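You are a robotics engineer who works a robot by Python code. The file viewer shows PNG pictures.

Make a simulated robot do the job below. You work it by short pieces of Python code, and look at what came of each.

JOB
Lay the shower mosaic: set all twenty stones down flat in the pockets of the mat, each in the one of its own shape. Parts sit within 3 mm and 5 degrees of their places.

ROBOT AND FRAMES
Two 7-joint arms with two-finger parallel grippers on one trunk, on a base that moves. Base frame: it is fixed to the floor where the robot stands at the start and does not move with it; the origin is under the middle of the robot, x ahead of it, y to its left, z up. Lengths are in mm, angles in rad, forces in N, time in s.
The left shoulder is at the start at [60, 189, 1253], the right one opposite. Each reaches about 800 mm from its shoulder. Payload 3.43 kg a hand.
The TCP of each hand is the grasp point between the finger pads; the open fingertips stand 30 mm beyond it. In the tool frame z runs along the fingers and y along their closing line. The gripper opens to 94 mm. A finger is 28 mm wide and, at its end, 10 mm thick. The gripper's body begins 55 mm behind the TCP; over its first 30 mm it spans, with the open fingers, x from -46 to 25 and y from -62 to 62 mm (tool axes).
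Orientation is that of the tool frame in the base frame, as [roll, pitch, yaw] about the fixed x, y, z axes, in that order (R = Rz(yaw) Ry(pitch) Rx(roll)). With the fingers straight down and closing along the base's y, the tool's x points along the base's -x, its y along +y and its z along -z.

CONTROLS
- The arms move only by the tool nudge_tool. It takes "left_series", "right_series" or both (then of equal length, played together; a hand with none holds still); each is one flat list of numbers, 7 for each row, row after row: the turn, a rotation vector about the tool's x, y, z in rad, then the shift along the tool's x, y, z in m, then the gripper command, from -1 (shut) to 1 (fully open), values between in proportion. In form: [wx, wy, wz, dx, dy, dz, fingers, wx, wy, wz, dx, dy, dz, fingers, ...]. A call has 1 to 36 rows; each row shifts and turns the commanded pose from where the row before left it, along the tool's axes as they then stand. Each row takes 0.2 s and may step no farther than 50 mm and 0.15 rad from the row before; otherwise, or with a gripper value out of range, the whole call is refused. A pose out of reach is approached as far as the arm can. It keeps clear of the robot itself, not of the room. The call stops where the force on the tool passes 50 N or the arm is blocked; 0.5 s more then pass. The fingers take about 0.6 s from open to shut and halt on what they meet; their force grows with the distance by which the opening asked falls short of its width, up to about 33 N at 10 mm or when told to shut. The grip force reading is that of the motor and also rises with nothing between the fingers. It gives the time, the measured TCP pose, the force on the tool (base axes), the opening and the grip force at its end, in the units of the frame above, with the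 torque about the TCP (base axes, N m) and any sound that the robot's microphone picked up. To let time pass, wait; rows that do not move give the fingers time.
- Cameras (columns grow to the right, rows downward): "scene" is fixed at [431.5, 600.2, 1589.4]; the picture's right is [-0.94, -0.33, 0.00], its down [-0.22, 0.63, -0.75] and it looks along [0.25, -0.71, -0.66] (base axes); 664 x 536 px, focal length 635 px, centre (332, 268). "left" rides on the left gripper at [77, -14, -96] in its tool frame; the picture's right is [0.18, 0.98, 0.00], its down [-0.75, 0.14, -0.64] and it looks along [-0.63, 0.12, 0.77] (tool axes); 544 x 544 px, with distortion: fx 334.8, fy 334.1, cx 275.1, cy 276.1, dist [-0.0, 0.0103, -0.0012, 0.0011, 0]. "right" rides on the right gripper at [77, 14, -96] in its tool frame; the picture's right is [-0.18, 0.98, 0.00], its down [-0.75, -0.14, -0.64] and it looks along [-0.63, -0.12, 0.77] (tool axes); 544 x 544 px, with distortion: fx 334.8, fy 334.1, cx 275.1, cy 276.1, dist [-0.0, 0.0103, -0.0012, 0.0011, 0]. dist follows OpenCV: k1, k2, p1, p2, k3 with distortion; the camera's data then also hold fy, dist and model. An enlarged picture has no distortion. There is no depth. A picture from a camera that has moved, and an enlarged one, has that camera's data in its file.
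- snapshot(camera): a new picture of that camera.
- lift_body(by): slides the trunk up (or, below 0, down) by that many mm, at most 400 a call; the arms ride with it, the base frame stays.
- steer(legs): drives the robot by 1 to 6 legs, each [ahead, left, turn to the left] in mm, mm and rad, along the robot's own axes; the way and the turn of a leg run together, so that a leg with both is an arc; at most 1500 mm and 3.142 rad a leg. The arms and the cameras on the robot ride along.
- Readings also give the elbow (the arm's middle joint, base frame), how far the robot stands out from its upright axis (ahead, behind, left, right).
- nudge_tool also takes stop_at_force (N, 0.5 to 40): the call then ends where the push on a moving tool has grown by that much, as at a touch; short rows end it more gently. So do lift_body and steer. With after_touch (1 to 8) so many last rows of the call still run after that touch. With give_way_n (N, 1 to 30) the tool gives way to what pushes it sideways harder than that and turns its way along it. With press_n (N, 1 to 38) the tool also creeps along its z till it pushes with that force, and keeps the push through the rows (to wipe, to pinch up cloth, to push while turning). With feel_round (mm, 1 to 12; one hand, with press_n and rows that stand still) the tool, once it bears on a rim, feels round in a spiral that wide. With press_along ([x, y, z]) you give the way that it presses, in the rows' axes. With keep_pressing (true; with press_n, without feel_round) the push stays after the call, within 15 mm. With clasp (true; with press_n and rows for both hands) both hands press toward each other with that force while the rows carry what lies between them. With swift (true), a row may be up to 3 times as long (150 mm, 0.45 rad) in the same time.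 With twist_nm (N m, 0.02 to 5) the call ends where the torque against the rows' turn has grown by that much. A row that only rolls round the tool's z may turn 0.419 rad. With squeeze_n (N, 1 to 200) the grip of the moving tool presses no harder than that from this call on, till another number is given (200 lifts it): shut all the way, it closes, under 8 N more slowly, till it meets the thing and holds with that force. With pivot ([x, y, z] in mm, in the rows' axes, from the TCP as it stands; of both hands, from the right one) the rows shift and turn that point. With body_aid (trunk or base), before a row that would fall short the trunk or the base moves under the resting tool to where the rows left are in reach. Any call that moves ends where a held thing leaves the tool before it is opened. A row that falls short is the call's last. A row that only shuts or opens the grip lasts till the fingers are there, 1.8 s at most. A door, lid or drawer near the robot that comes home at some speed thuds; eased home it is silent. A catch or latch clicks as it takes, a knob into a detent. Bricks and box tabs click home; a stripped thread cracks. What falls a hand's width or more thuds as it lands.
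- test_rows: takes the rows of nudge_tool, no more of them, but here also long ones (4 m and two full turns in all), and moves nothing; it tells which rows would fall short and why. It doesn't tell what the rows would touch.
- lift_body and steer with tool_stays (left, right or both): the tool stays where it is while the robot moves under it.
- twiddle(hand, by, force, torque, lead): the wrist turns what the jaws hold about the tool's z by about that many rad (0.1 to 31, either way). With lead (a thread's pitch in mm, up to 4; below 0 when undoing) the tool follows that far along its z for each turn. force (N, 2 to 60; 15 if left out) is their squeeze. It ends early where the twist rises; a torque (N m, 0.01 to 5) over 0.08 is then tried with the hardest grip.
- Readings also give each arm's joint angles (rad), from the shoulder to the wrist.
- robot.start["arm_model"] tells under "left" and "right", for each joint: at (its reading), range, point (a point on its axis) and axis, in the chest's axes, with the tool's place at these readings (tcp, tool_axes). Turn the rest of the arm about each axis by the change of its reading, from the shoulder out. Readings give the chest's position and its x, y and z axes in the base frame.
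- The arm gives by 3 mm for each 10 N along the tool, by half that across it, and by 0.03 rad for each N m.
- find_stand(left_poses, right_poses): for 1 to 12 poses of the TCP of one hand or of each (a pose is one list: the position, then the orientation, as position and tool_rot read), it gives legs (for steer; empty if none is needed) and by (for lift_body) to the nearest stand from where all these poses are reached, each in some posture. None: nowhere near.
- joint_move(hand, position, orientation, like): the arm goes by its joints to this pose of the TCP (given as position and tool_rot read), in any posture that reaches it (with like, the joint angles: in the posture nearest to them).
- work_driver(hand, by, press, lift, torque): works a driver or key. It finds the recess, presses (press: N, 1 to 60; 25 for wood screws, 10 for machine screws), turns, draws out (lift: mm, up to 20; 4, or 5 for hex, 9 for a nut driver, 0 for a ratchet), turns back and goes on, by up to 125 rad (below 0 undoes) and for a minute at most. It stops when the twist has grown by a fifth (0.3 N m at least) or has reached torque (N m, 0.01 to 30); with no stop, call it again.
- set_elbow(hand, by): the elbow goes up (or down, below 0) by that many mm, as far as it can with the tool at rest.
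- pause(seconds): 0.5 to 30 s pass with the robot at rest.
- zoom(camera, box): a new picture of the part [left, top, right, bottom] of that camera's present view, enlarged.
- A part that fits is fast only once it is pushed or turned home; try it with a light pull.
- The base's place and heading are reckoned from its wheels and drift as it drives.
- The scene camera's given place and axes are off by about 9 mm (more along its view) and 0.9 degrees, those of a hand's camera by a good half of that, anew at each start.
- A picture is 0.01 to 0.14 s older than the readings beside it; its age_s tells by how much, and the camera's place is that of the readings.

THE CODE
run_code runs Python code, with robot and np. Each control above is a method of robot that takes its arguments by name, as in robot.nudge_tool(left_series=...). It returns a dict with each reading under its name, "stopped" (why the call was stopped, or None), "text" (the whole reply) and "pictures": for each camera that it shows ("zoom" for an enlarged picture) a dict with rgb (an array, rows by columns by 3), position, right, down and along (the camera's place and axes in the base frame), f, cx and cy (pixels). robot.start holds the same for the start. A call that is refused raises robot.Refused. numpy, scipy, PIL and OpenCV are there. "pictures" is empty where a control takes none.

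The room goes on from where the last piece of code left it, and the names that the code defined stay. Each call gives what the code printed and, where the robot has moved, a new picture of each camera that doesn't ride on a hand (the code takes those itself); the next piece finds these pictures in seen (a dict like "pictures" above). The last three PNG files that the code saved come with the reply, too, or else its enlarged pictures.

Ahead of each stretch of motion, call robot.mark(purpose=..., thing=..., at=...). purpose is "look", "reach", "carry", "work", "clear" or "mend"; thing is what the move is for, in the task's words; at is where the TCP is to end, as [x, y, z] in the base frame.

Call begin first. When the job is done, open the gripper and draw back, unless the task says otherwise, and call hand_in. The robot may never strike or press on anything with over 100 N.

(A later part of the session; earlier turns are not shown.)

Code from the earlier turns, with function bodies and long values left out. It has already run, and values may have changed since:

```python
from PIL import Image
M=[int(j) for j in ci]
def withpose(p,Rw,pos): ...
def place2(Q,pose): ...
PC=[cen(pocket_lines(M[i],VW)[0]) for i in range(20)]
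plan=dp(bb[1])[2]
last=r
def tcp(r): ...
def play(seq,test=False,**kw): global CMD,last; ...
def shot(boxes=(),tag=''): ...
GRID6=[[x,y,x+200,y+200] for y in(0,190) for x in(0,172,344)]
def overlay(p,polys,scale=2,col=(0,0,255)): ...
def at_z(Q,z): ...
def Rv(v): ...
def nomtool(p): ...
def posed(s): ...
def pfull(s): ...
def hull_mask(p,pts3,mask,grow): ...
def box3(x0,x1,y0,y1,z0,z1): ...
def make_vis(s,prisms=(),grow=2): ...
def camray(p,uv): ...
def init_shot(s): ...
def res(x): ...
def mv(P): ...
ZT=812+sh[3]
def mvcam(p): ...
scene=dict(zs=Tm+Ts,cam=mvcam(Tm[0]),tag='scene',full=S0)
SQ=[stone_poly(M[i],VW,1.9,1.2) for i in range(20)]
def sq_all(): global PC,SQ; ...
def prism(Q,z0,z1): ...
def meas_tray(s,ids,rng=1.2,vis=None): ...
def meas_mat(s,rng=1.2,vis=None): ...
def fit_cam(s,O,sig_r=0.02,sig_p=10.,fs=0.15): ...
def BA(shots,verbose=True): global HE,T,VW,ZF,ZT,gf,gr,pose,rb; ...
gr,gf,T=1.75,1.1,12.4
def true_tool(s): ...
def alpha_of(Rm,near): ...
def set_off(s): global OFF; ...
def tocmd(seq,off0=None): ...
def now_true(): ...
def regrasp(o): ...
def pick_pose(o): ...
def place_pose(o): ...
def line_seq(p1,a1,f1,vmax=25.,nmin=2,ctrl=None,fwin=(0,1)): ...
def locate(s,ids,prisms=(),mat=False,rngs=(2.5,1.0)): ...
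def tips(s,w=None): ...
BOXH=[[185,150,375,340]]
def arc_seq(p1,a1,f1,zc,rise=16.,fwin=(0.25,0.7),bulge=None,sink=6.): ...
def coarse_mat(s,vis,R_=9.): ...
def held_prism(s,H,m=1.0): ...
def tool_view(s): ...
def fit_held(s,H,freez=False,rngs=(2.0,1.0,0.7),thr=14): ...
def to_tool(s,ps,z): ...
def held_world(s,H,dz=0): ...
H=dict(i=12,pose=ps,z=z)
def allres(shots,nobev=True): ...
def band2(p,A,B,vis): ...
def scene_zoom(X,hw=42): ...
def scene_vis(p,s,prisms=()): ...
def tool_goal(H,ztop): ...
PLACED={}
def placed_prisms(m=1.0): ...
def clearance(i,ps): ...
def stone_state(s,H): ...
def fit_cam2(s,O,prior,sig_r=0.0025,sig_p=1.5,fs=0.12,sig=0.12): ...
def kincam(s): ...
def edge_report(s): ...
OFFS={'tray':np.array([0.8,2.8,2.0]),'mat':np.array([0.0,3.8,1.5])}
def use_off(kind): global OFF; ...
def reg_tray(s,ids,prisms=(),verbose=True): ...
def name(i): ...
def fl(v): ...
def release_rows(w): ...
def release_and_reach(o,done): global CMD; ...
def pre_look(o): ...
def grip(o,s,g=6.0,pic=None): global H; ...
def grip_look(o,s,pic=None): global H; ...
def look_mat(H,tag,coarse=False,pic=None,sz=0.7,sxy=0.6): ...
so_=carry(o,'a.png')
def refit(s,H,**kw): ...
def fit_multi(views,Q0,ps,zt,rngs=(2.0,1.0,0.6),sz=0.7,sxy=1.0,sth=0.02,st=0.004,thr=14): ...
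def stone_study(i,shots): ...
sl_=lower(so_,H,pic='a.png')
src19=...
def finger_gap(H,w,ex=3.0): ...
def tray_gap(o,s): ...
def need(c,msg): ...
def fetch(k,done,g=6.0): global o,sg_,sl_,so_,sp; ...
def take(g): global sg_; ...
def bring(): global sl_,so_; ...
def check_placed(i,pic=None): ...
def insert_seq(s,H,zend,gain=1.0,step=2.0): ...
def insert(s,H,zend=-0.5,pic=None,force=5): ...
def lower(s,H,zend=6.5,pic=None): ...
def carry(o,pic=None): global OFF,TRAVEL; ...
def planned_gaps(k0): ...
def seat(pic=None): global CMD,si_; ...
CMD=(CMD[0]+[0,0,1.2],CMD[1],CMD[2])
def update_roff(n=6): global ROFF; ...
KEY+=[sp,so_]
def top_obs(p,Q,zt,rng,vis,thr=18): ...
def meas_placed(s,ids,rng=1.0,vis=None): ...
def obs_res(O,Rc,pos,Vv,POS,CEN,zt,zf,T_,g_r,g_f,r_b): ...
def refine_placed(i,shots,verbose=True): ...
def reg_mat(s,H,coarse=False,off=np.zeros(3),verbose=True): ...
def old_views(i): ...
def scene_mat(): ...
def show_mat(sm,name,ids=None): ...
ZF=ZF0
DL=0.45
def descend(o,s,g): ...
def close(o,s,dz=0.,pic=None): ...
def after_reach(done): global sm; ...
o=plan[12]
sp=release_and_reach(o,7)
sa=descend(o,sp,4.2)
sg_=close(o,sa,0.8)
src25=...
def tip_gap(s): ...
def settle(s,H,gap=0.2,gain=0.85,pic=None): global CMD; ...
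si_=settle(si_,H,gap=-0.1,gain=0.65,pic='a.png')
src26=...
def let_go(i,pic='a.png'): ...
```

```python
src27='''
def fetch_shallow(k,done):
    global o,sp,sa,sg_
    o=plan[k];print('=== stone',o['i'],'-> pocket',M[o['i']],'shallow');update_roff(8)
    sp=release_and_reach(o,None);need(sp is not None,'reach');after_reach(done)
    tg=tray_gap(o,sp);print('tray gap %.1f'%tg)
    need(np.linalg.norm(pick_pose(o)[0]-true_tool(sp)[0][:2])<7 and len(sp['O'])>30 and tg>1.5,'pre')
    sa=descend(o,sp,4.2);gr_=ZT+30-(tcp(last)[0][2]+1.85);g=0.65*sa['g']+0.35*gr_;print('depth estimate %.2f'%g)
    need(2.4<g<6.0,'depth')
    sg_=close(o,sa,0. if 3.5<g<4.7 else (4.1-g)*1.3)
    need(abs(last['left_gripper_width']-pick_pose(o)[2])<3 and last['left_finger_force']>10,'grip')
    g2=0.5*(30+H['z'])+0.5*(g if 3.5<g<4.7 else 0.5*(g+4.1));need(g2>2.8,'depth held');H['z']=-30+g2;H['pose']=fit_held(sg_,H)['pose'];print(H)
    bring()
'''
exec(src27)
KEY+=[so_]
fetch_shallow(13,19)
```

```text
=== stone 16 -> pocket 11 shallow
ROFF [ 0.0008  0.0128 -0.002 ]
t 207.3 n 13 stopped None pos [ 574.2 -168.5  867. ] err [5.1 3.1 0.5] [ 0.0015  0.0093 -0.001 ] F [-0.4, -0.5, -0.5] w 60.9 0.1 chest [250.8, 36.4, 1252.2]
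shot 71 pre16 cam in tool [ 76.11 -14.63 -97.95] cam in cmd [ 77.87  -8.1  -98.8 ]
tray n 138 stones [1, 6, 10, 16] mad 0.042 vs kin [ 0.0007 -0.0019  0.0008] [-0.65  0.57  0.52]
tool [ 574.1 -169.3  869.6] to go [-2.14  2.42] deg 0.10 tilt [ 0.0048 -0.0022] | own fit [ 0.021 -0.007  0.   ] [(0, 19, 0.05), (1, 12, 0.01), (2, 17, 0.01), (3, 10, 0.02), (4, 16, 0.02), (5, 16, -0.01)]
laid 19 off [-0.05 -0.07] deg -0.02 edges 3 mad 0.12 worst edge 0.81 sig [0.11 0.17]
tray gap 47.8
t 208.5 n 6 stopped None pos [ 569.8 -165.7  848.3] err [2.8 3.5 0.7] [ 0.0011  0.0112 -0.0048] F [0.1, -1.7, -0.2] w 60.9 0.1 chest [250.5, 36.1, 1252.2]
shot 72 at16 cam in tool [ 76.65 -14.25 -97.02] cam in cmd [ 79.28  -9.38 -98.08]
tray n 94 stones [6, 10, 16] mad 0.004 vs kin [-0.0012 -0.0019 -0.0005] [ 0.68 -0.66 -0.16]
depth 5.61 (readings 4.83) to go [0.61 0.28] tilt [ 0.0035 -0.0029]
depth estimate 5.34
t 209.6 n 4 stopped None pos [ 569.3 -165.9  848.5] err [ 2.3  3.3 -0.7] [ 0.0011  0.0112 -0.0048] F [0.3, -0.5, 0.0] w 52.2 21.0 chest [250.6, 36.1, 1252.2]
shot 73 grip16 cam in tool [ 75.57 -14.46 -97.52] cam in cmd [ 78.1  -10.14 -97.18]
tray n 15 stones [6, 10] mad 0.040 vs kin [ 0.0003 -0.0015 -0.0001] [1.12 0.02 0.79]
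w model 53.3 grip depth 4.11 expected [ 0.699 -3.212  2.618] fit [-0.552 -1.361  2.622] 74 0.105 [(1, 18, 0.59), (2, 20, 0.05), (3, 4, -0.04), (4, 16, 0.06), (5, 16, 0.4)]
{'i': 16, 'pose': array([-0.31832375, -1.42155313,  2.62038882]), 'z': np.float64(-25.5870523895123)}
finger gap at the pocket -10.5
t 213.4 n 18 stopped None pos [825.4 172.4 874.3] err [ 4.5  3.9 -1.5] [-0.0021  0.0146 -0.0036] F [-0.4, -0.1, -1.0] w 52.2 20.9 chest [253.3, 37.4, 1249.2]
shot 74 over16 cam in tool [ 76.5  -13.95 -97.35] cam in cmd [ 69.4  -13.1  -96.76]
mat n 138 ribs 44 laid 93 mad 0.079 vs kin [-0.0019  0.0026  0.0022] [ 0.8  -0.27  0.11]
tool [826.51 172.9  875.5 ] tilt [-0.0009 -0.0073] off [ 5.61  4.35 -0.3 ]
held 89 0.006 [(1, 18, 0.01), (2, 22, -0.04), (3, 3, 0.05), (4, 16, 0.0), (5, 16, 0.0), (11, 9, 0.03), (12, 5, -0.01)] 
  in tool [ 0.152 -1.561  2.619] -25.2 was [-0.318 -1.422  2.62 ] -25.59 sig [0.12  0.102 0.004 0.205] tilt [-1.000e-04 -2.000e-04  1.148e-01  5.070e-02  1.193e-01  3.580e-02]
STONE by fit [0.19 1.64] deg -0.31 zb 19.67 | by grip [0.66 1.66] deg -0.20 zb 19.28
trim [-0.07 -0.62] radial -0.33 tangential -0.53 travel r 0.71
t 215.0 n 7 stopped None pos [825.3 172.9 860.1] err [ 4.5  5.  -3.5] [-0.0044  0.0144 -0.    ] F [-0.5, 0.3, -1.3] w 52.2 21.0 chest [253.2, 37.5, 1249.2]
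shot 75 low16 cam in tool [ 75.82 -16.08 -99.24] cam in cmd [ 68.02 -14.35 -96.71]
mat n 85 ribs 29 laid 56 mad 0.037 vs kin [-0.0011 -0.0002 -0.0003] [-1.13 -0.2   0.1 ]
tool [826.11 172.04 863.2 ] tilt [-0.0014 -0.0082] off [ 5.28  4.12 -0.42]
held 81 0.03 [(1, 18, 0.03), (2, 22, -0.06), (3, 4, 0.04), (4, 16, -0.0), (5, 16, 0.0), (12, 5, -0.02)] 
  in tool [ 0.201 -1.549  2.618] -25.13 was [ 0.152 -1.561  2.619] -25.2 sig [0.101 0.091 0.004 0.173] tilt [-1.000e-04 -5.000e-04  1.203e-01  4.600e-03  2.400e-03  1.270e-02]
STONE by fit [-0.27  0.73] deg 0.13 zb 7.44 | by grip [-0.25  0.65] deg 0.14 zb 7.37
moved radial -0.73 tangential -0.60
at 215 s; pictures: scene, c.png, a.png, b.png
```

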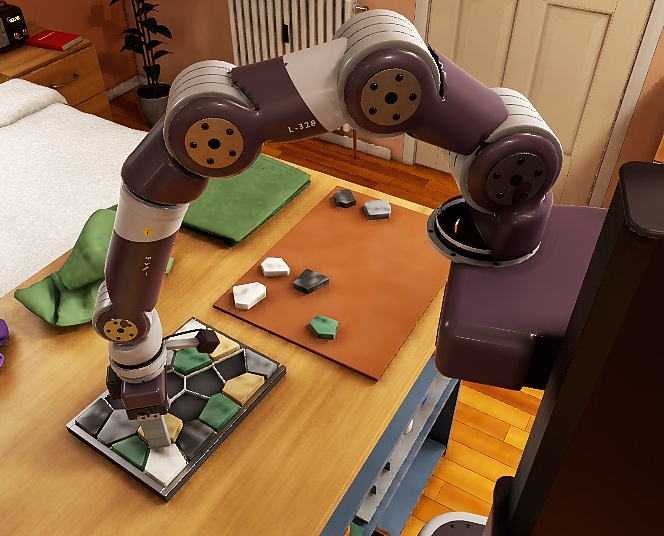

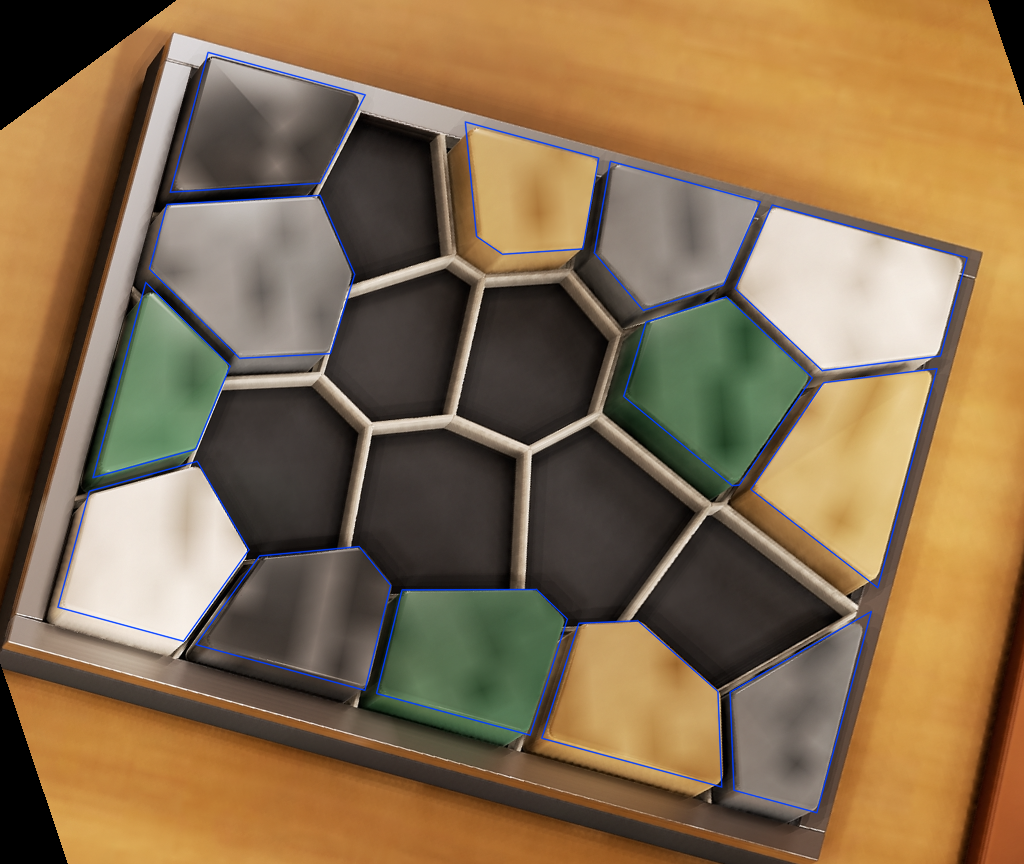

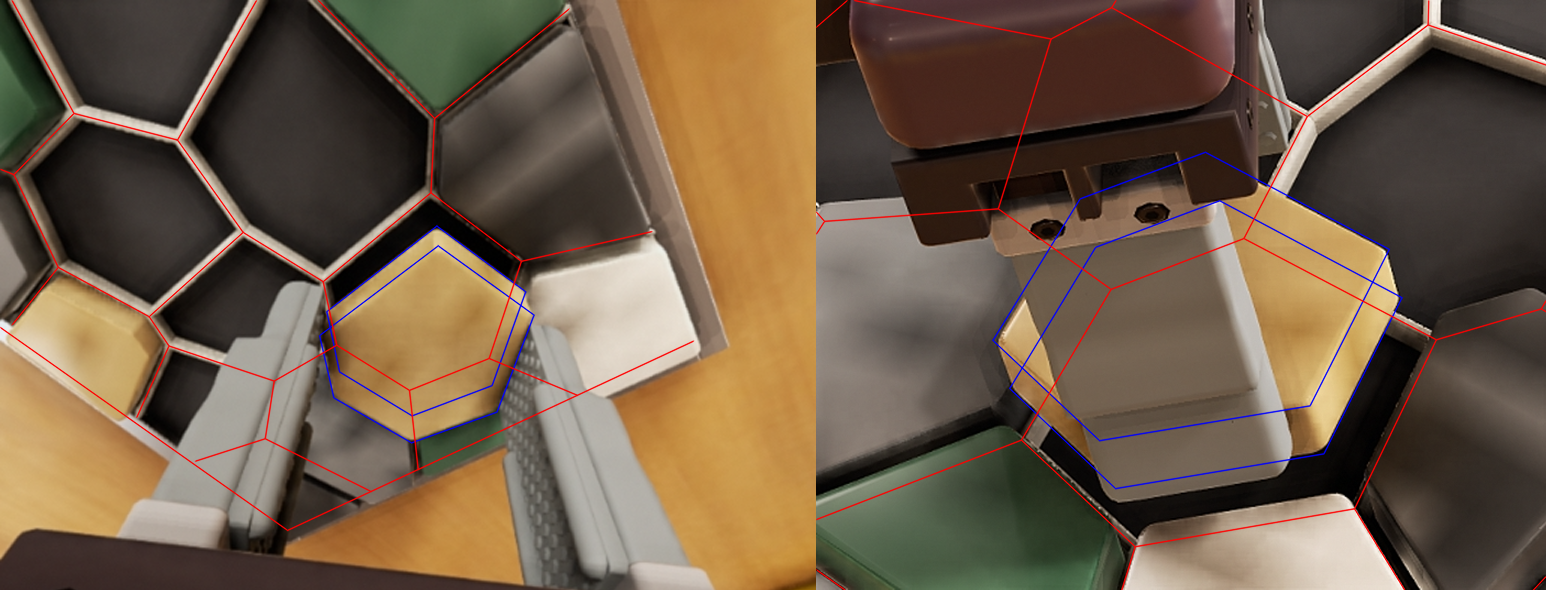

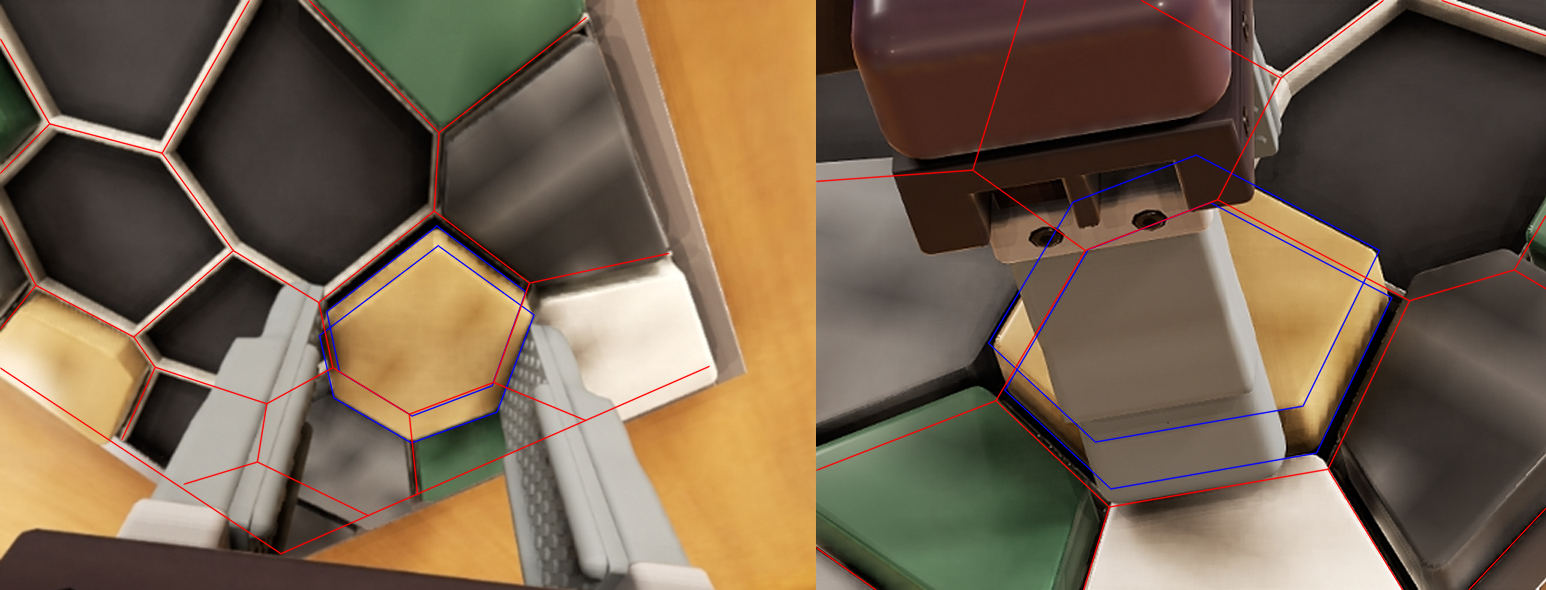

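```python
si_=settle(sl_,H,gap=-0.4,gain=0.7,pic='a.png')
```

```text
trim [ 0.17 -0.46] down 2.53
t 216.4 n 5 stopped None pos [824.7 170.8 859.4] err [ 3.7  3.3 -1.7] [-0.0044  0.0144  0.0016] F [0.2, -0.2, -0.7] w 52.2 20.6 chest [253.1, 37.5, 1249.2]
shot 76 in16 cam in tool [ 75.48 -15.11 -97.05] cam in cmd [ 69.17 -14.53 -96.35]
mat n 99 ribs 29 laid 70 mad 0.047 vs kin [-0.0011  0.0007  0.0004] [0.34 0.05 0.39]
tool [826.82 171.17 860.6 ] tilt [-0.0011 -0.0084] off [ 5.82  3.7  -0.49]
held 81 0.022 [(1, 18, 0.01), (2, 22, -0.03), (3, 4, -0.1), (4, 16, 0.02), (5, 16, -0.01), (12, 5, 0.0)] 
  in tool [ 0.163 -1.579  2.619] -25.17 was [ 0.152 -1.561  2.619] -25.2 sig [0.088 0.082 0.004 0.139] tilt [ 0.0005 -0.0006  0.1205  0.001   0.0005  0.0027]
STONE by fit [ 0.47 -0.11] deg 0.16 zb 4.80 | by grip [ 0.47 -0.23] deg 0.13 zb 4.77
tip gap -0.47
at 216 s; pictures: scene, a.png
```

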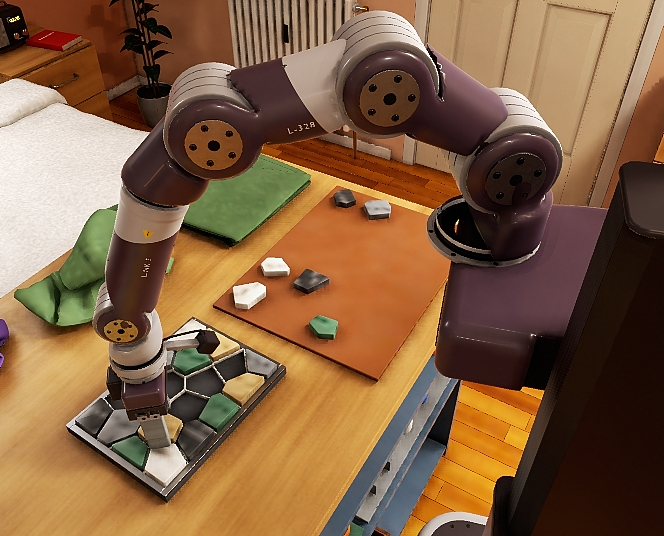

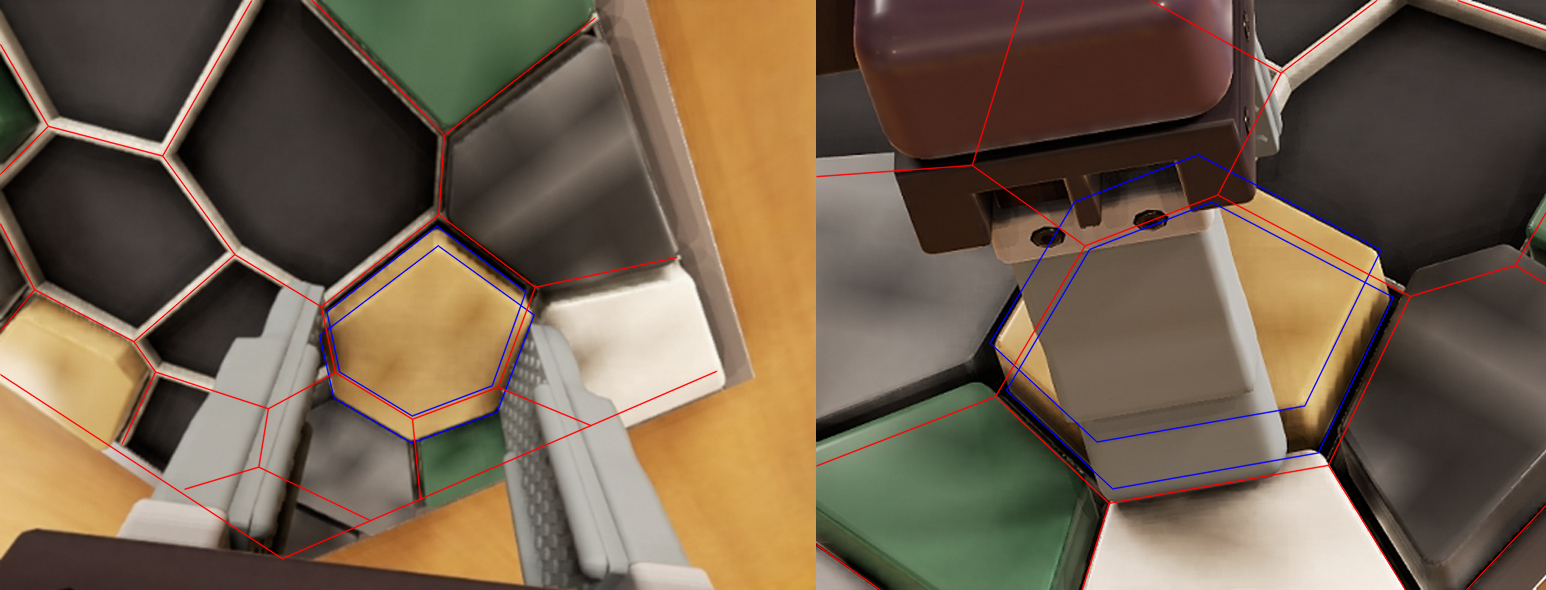

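```python
sr=let_go(16)
```

```text
t 217.3 n 3 stopped None pos [824.7 171.1 859.4] err [ 3.7  3.6 -1.7] [ 0.0005  0.008  -0.0004] F [0.0, 0.0, 1.0] w 57.7 0.0 chest [253.1, 37.5, 1249.2]
shot 77 out16 cam in tool [ 75.42 -14.27 -97.37] cam in cmd [ 69.77 -13.37 -96.07]
mat n 97 ribs 26 laid 71 mad 0.053 vs kin [-0.0026  0.0019  0.0015] [ 0.97 -0.85 -0.02]
laid 16 off [ 0.41 -0.15] deg 0.01 edges 5 mad 0.04 worst edge 0.51 sig [0.1  0.08]
at 217 s; pictures: scene, a.png
```

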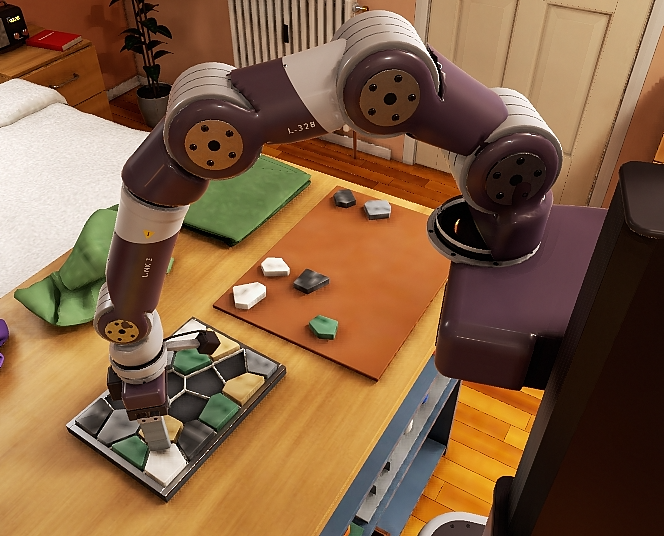

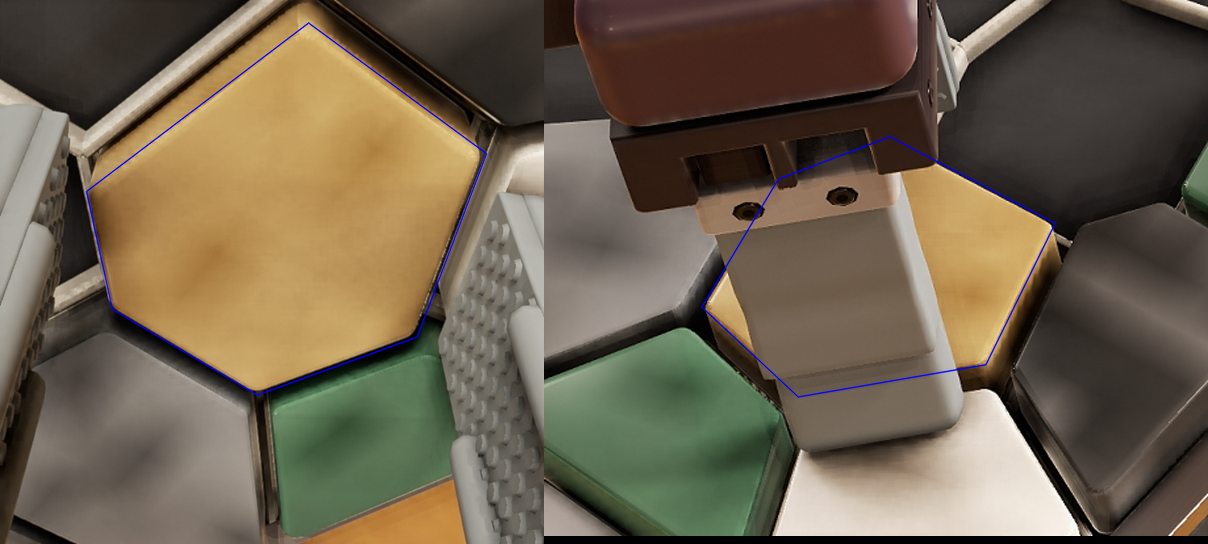

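```python
update_roff(8);o=plan[14];print(o['i'],o['blocked'])
sp=release_and_reach(o,None);need(sp is not None,'reach');after_reach(16);take(6.0)
```

```text
ROFF [-0.0039  0.0117 -0.003 ]
0 False
t 220.4 n 12 stopped None pos [ 825.8 -127.1  861.1] err [ 2.2  1.8 -4.5] [ 0.004   0.0135 -0.0004] F [-0.7, 0.3, -0.4] w 60.6 0.1 chest [251.0, 36.8, 1249.7]
shot 78 pre0 cam in tool [ 75.43 -13.99 -98.34] cam in cmd [ 71.81 -14.79 -94.28]
tray n 119 stones [0, 1] mad 0.054 vs kin [-0.0008  0.0001 -0.0002] [ 0.14 -0.73 -0.27]
tool [ 827.1 -126.4  863. ] to go [0.36 1.01] deg 0.14 tilt [-0.0012  0.006 ] | own fit [-0.017  0.092 -0.   ] [(0, 3, -0.05), (1, 5, 0.1), (2, 26, -0.09), (3, 26, 0.0), (4, 12, -0.11), (5, 25, -0.05)]
laid 16 off [ 0.23 -0.11] deg -0.09 edges 3 mad 0.04 worst edge 0.06 sig [0.1 0.1]
tray gap 29.0
t 222.6 n 9 stopped None pos [ 827.6 -125.2  849.4] err [ 3.6  2.7 -2.2] [-0.0007  0.0152 -0.0037] F [0.3, 0.5, 0.6] w 51.2 19.9 chest [250.9, 36.7, 1249.7]
shot 79 grip0 cam in tool [ 76.14 -13.78 -97.69] cam in cmd [ 70.45 -14.12 -96.3 ]
tray n 18 stones [1] mad 0.010 vs kin [ 0.0001 -0.0002  0.0002] [0.15 0.22 0.17]
w model 52.7 grip depth 3.87 expected [ 5.42   4.835 -2.506] fit [ 4.846  3.813 -2.508] 71 0.053 [(0, 3, 0.06), (1, 5, 0.16), (2, 4, -0.08), (3, 26, 0.05), (4, 8, -0.11), (5, 25, 0.04)]
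Traceback (most recent call last):
  File "code80", line 2, in <module>
    sp=release_and_reach(o,None);need(sp is not None,'reach');after_reach(16);take(6.0)
                                                                              ~~~~^^^^^
RuntimeError: check failed: grip width
at 223 s; pictures: scene, c.png
```

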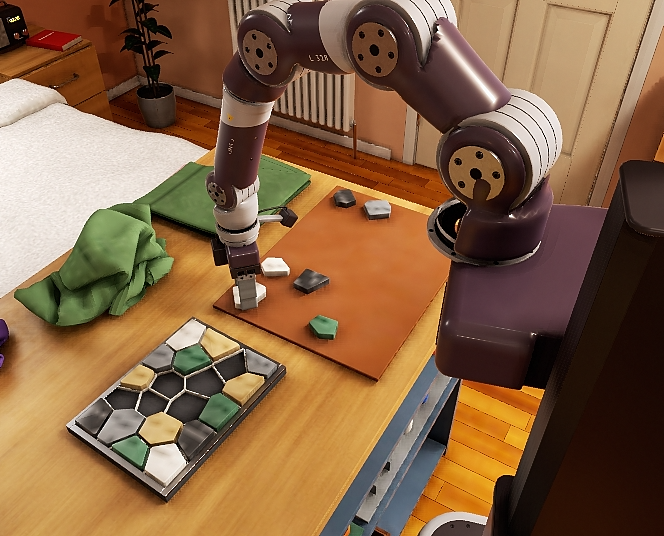

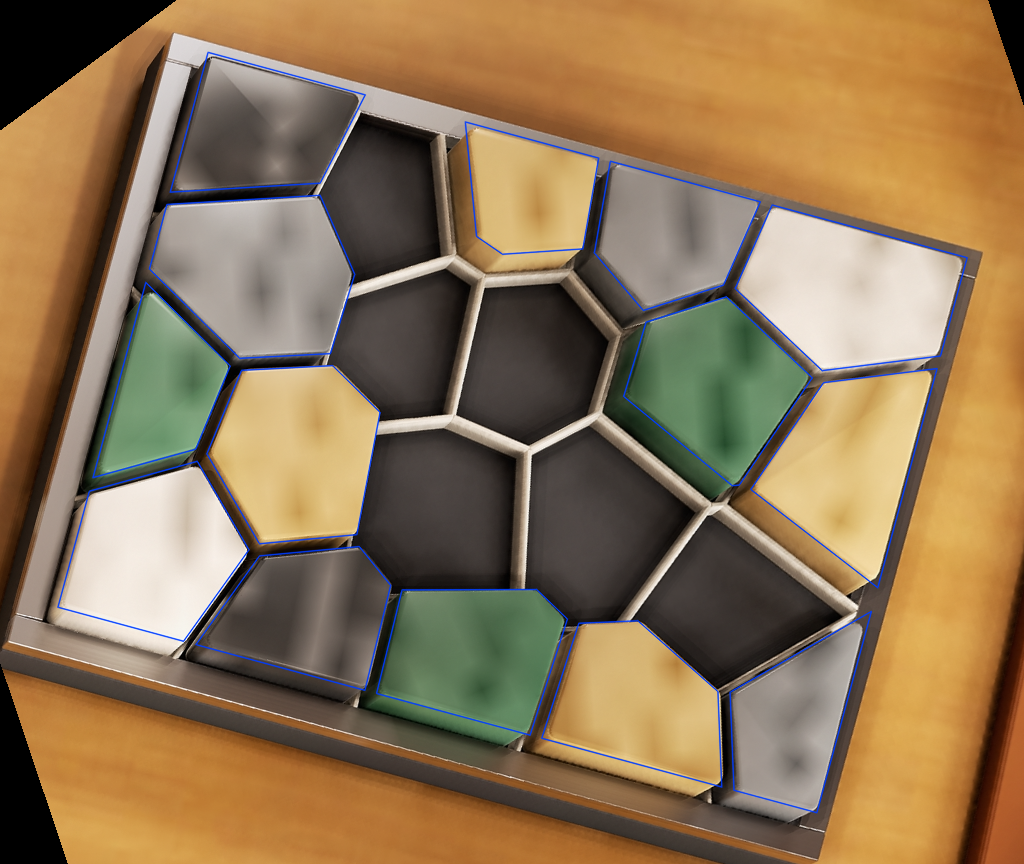

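```python
OFFS['mat'][2]=-0.8;bring()
```

```text
finger gap at the pocket 9.0
t 226.0 n 14 stopped None pos [812.4  74.6 873.6] err [ 4.8  5.9 -4.2] [ 0.0042  0.0133 -0.0016] F [0.0, -0.3, -0.4] w 51.2 19.5 chest [251.6, 38.0, 1250.2]
shot 80 over0 cam in tool [ 76.65 -14.43 -98.02] cam in cmd [ 75.05  -6.31 -94.85]
mat n 116 ribs 6 laid 109 mad 0.058 vs kin [ 0.0008 -0.0011  0.0007] [-0.55 -1.53  1.02]
tool [812.77  72.95 876.71] tilt [0.0002 0.0069] off [ 5.15  4.25 -1.05]
held 98 0.023 [(0, 3, -0.02), (1, 5, -0.02), (3, 26, 0.0), (4, 8, -0.02), (5, 25, 0.54), (10, 3, -0.17), (11, 5, 0.05), (12, 1, -0.1), (13, 11, -0.0), (15, 11, 0.0)] 
  in tool [ 4.876  3.894 -2.507] -26.1 was [ 4.846  3.813 -2.508] -26.13 sig [0.156 0.119 0.004 0.301] tilt [-0.0018  0.001   0.0732 -0.009  -0.0097  0.0686]
STONE by fit [-0.19  1.01] deg -0.03 zb 19.98 | by grip [-0.11  1.15] deg -0.08 zb 19.96
trim [ 0.04 -0.45] radial -0.05 tangential -0.44 travel r 0.13
t 227.6 n 7 stopped None pos [812.4  72.  861.7] err [ 4.7  3.7 -2.6] [ 0.0041  0.0133 -0.0021] F [0.4, -0.9, -1.7] w 51.2 19.6 chest [251.6, 37.9, 1250.2]
shot 81 low0 cam in tool [ 75.15 -14.44 -98.53] cam in cmd [ 72.3   -8.03 -96.93]
mat n 97 ribs 6 laid 89 mad 0.052 vs kin [-0.0003 -0.0001  0.0006] [-1.13 -0.15  0.69]
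tool [813.28  70.96 864.85] tilt [-0.0012  0.0078] off [5.62 2.7  0.58]
held 95 0.03 [(0, 3, -0.06), (1, 5, 0.02), (3, 26, 0.0), (4, 8, -0.04), (5, 25, 0.05), (11, 5, 0.02), (12, 1, -0.13), (13, 11, 0.01), (15, 11, -0.03)] 
  in tool [ 4.913  3.897 -2.507] -26.14 was [ 4.876  3.894 -2.507] -26.1 sig [0.114 0.095 0.003 0.211] tilt [-0.0004  0.0005  0.0717  0.0085  0.0531  0.0593]
STONE by fit [ 0.26 -0.94] deg -0.04 zb 8.10 | by grip [ 0.27 -0.86] deg -0.00 zb 8.13
moved radial 0.07 tangential -2.05
at 228 s; pictures: scene, a.png, b.png
```

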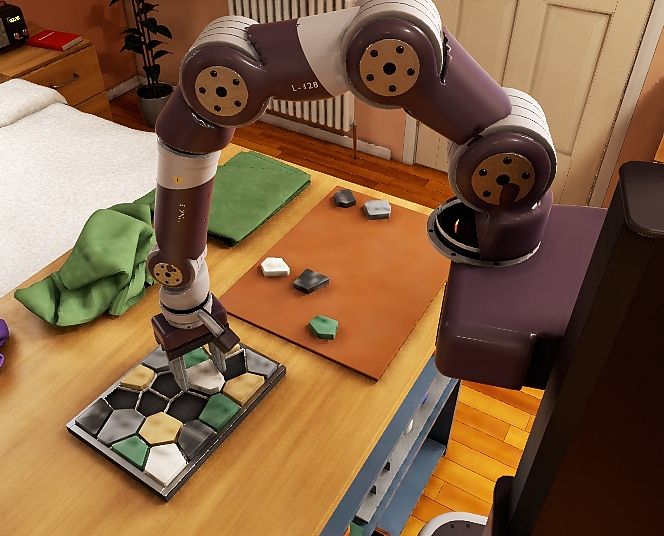

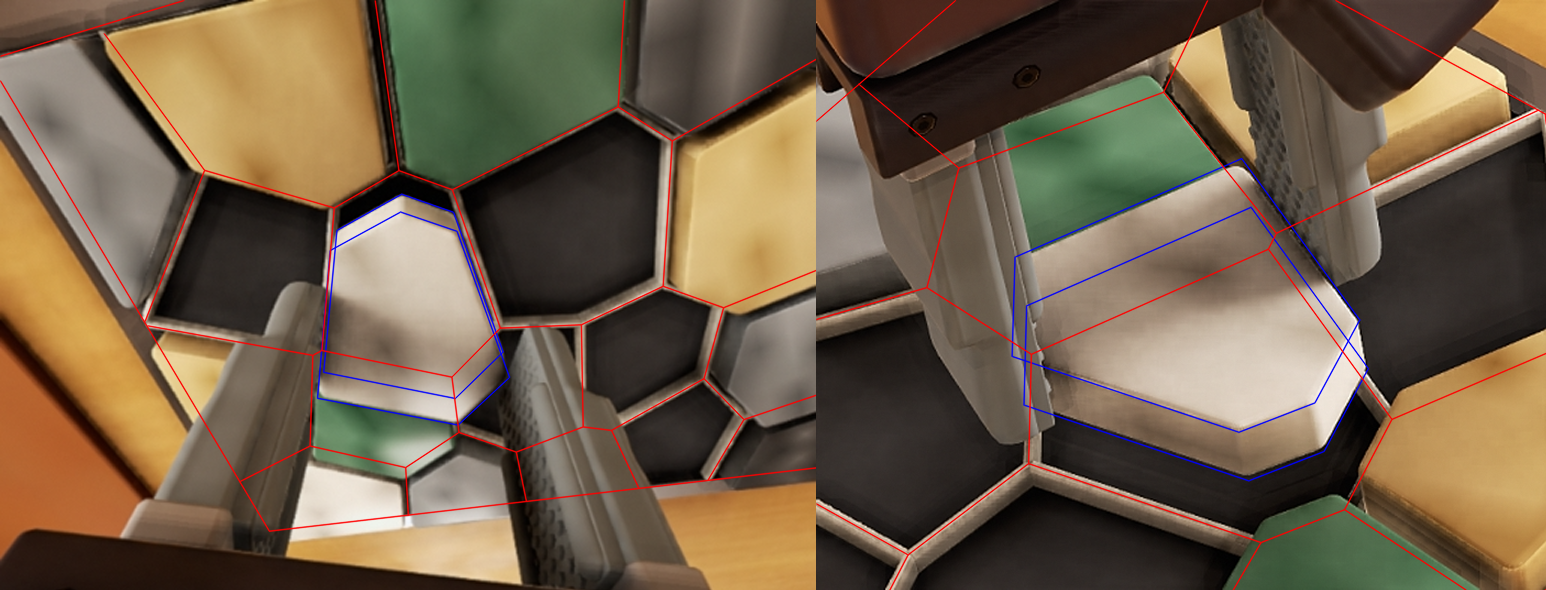

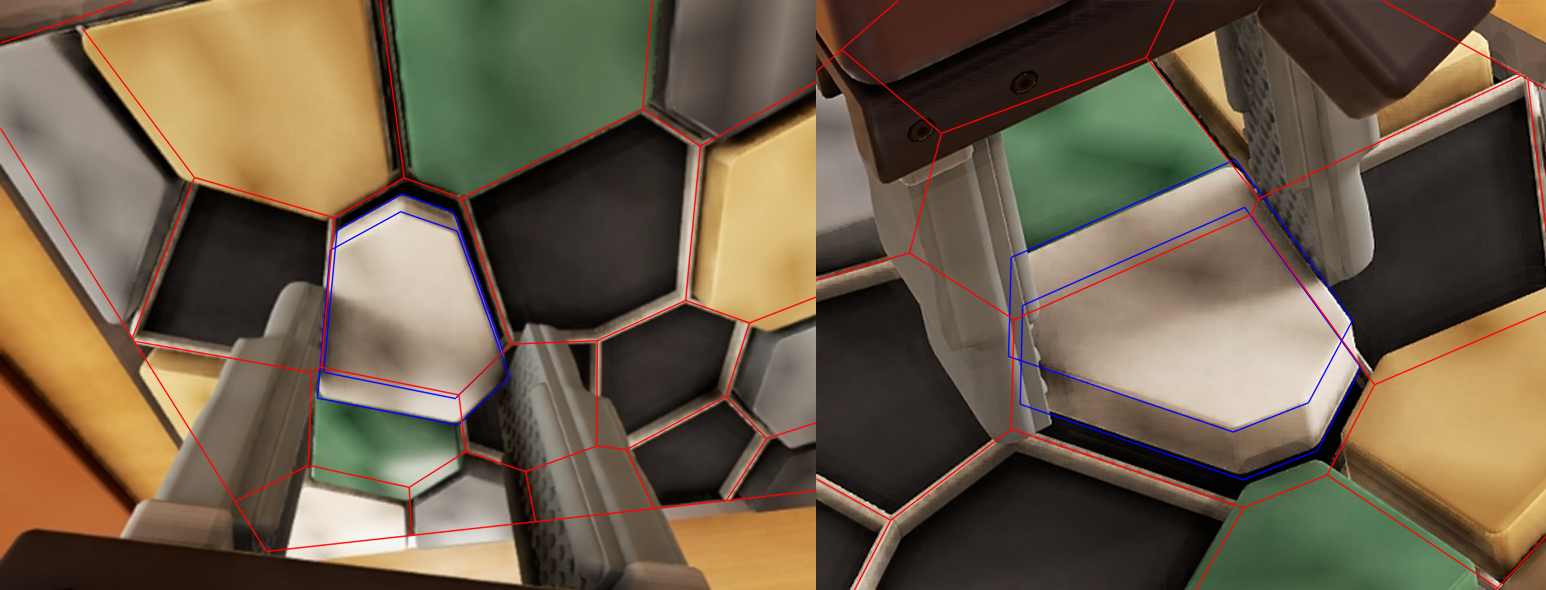

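```python
seat();update_roff(8);o=plan[15];print(o['i'],o['blocked'])
OFFS['tray'][2]=-0.3
sp=release_and_reach(o,0);need(sp is not None,'reach');after_reach(0)
src19b=src19[src19.index('def take'):src19.index('def bring')].replace("g-1.8","3.0");exec(src19b)
take(6.0)
```

```text
from [ 0.27 -0.86] deg -0.00 zb 8.13
t 229.1 n 6 stopped None pos [812.1  72.5 855. ] err [ 4.6  3.8 -1.2] [ 0.0062  0.0093 -0.0002] F [-0.2, 2.2, 3.4] w 51.2 19.8 chest [251.2, 38.1, 1250.3]
shot 82 in0 cam in tool [ 75.27 -13.52 -96.13] cam in cmd [ 72.78  -7.67 -95.66]
mat n 64 ribs 6 laid 58 mad 0.378 vs kin [ 0.0032  0.0003 -0.0003] [0.18 0.06 0.01]
tool [814.51  72.26 854.99] tilt [0.0016 0.0103] off [ 6.98  3.57 -1.25]
held 75 0.034 [(0, 3, -0.1), (1, 5, 0.1), (2, 4, -0.1), (3, 26, 0.02), (4, 8, -0.04), (5, 25, 0.05), (15, 4, -0.03)] 
  in tool [ 4.92   3.829 -2.511] -26.05 was [ 4.876  3.894 -2.507] -26.1 sig [0.096 0.072 0.004 0.16 ] tilt [-0.0011 -0.      0.0548 -0.0729  0.0113  0.2023]
STONE by fit [1.59 0.49] deg -0.33 zb -1.69 | by grip [1.61 0.55] deg -0.11 zb -1.75
ROFF [-0.0009  0.0124 -0.0017]
1 False
t 230.5 n 3 stopped None pos [813.9  72.9 855.8] err [ 6.4  4.2 -0.4] [0.0061 0.0143 0.0008] F [-0.1, -0.3, 0.5] w 57.0 0.1 chest [251.5, 37.9, 1250.2]
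t 233.8 n 12 stopped None pos [ 808.4 -209.4  865.3] err [ 3.2  3.6 -3. ] [0.0014 0.0145 0.0027] F [0.3, -0.9, 1.1] w 52.0 0.1 chest [251.7, 36.1, 1249.7]
shot 83 pre1 cam in tool [ 75.7  -14.76 -97.48] cam in cmd [ 74.39  -9.36 -95.48]
tray n 110 stones [1, 6] mad 0.027 vs kin [-0.     -0.0006  0.0008] [0.36 0.32 0.42]
tool [ 809.8 -210.2  867. ] to go [-0.87  0.25] deg -0.07 tilt [-0.0043  0.0009] | own fit [-0.009 -0.011 -0.   ] [(0, 10, 0.04), (1, 12, -0.0), (2, 25, -0.0), (3, 1, 0.01), (4, 20, 0.01), (5, 14, -0.06)]
laid 0 off [ 0.08 -0.6 ] deg 0.06 edges 3 mad 0.06 worst edge 0.06 sig [0.09 0.11]
tray gap 23.0
t 236.2 n 9 stopped None pos [ 807.6 -209.3  845.7] err [ 3.3  3.5 -4.6] [ 0.006   0.0119 -0.0031] F [0.2, 0.1, 0.1] w 42.9 18.9 chest [251.8, 36.1, 1249.7]
shot 84 grip1 cam in tool [ 76.18 -12.97 -96.77] cam in cmd [ 74.73  -7.72 -93.19]
tray n 29 stones [6] mad 0.054 vs kin [-0.0005  0.0007  0.0003] [-0.8  -0.28  1.59]
w model 44.3 grip depth 6.96 expected [-4.569  2.903  1.275] fit [-4.206  2.763  1.272] 54 0.039 [(0, 10, 0.0), (1, 4, -0.11), (2, 26, -0.03), (3, 2, -0.13), (5, 12, -0.12)]
finger gap at the pocket 5.3
t 241.5 n 23 stopped None pos [862.4 128.4 872.2] err [ 4.5  3.6 -2.6] [-0.002   0.0094 -0.0002] F [0.2, 1.4, -1.0] w 42.9 18.6 chest [252.9, 37.5, 1248.3]
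shot 85 over1 cam in tool [ 77.92 -12.09 -96.11] cam in cmd [ 75.87 -18.32 -93.28]
mat n 138 ribs 23 laid 112 mad 0.045 vs kin [-0.0022 -0.0009  0.0026] [0.77 1.43 0.88]
tool [860.84 128.42 873.06] tilt [ 0.005  -0.0006] off [ 2.94  3.63 -1.72]
held 74 0.029 [(0, 10, 0.05), (1, 4, -0.11), (2, 26, 0.01), (3, 2, 0.0), (5, 12, -0.02), (10, 5, -0.03), (11, 2, 0.15), (12, 6, -0.01), (15, 7, -0.02)] 
  in tool [-4.369  2.677  1.272] -23.46 was [-4.206  2.763  1.272] -23.04 sig [0.078 0.095 0.004 0.141] tilt [-0.0002  0.0009  0.0286 -0.0087  0.1539  0.0883]
STONE by fit [-2.29 -0.07] deg 0.03 zb 18.99 | by grip [-2.09 -0.2 ] deg 0.02 zb 19.41
trim [2.1  0.43] radial 2.13 tangential -0.25 travel r 0.46
t 243.1 n 7 stopped None pos [864.4 128.3 860.4] err [ 4.4  3.1 -1.9] [-0.002   0.0094  0.0003] F [-0.4, 0.2, -0.2] w 42.9 18.8 chest [252.9, 37.5, 1248.3]
shot 86 low1 cam in tool [ 75.67 -13.62 -96.41] cam in cmd [ 74.09 -19.65 -94.26]
mat n 91 ribs 1 laid 87 mad 0.089 vs kin [-0.0004  0.0006  0.    ] [ 1.25 -1.13  0.91]
tool [864.32 128.47 861.61] tilt [ 0.0054 -0.0002] off [ 4.31  3.25 -0.69]
held 62 0.023 [(0, 10, 0.08), (1, 4, -0.1), (2, 26, 0.01), (3, 2, 0.02), (5, 12, -0.01), (11, 2, 0.14), (12, 6, 0.01)] 
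  in tool [-4.481  2.64   1.272] -23.62 was [-4.369  2.677  1.272] -23.46 sig [0.081 0.096 0.005 0.138] tilt [1.000e-04 4.000e-04 7.260e-02 1.001e-01 2.398e-01 6.840e-02]
STONE by fit [1.14 0.08] deg -0.10 zb 7.38 | by grip [ 1.28 -0.02] deg -0.09 zb 7.54
moved radial 3.32 tangential -1.04
at 243 s; pictures: scene, c.png, a.png, b.png
```

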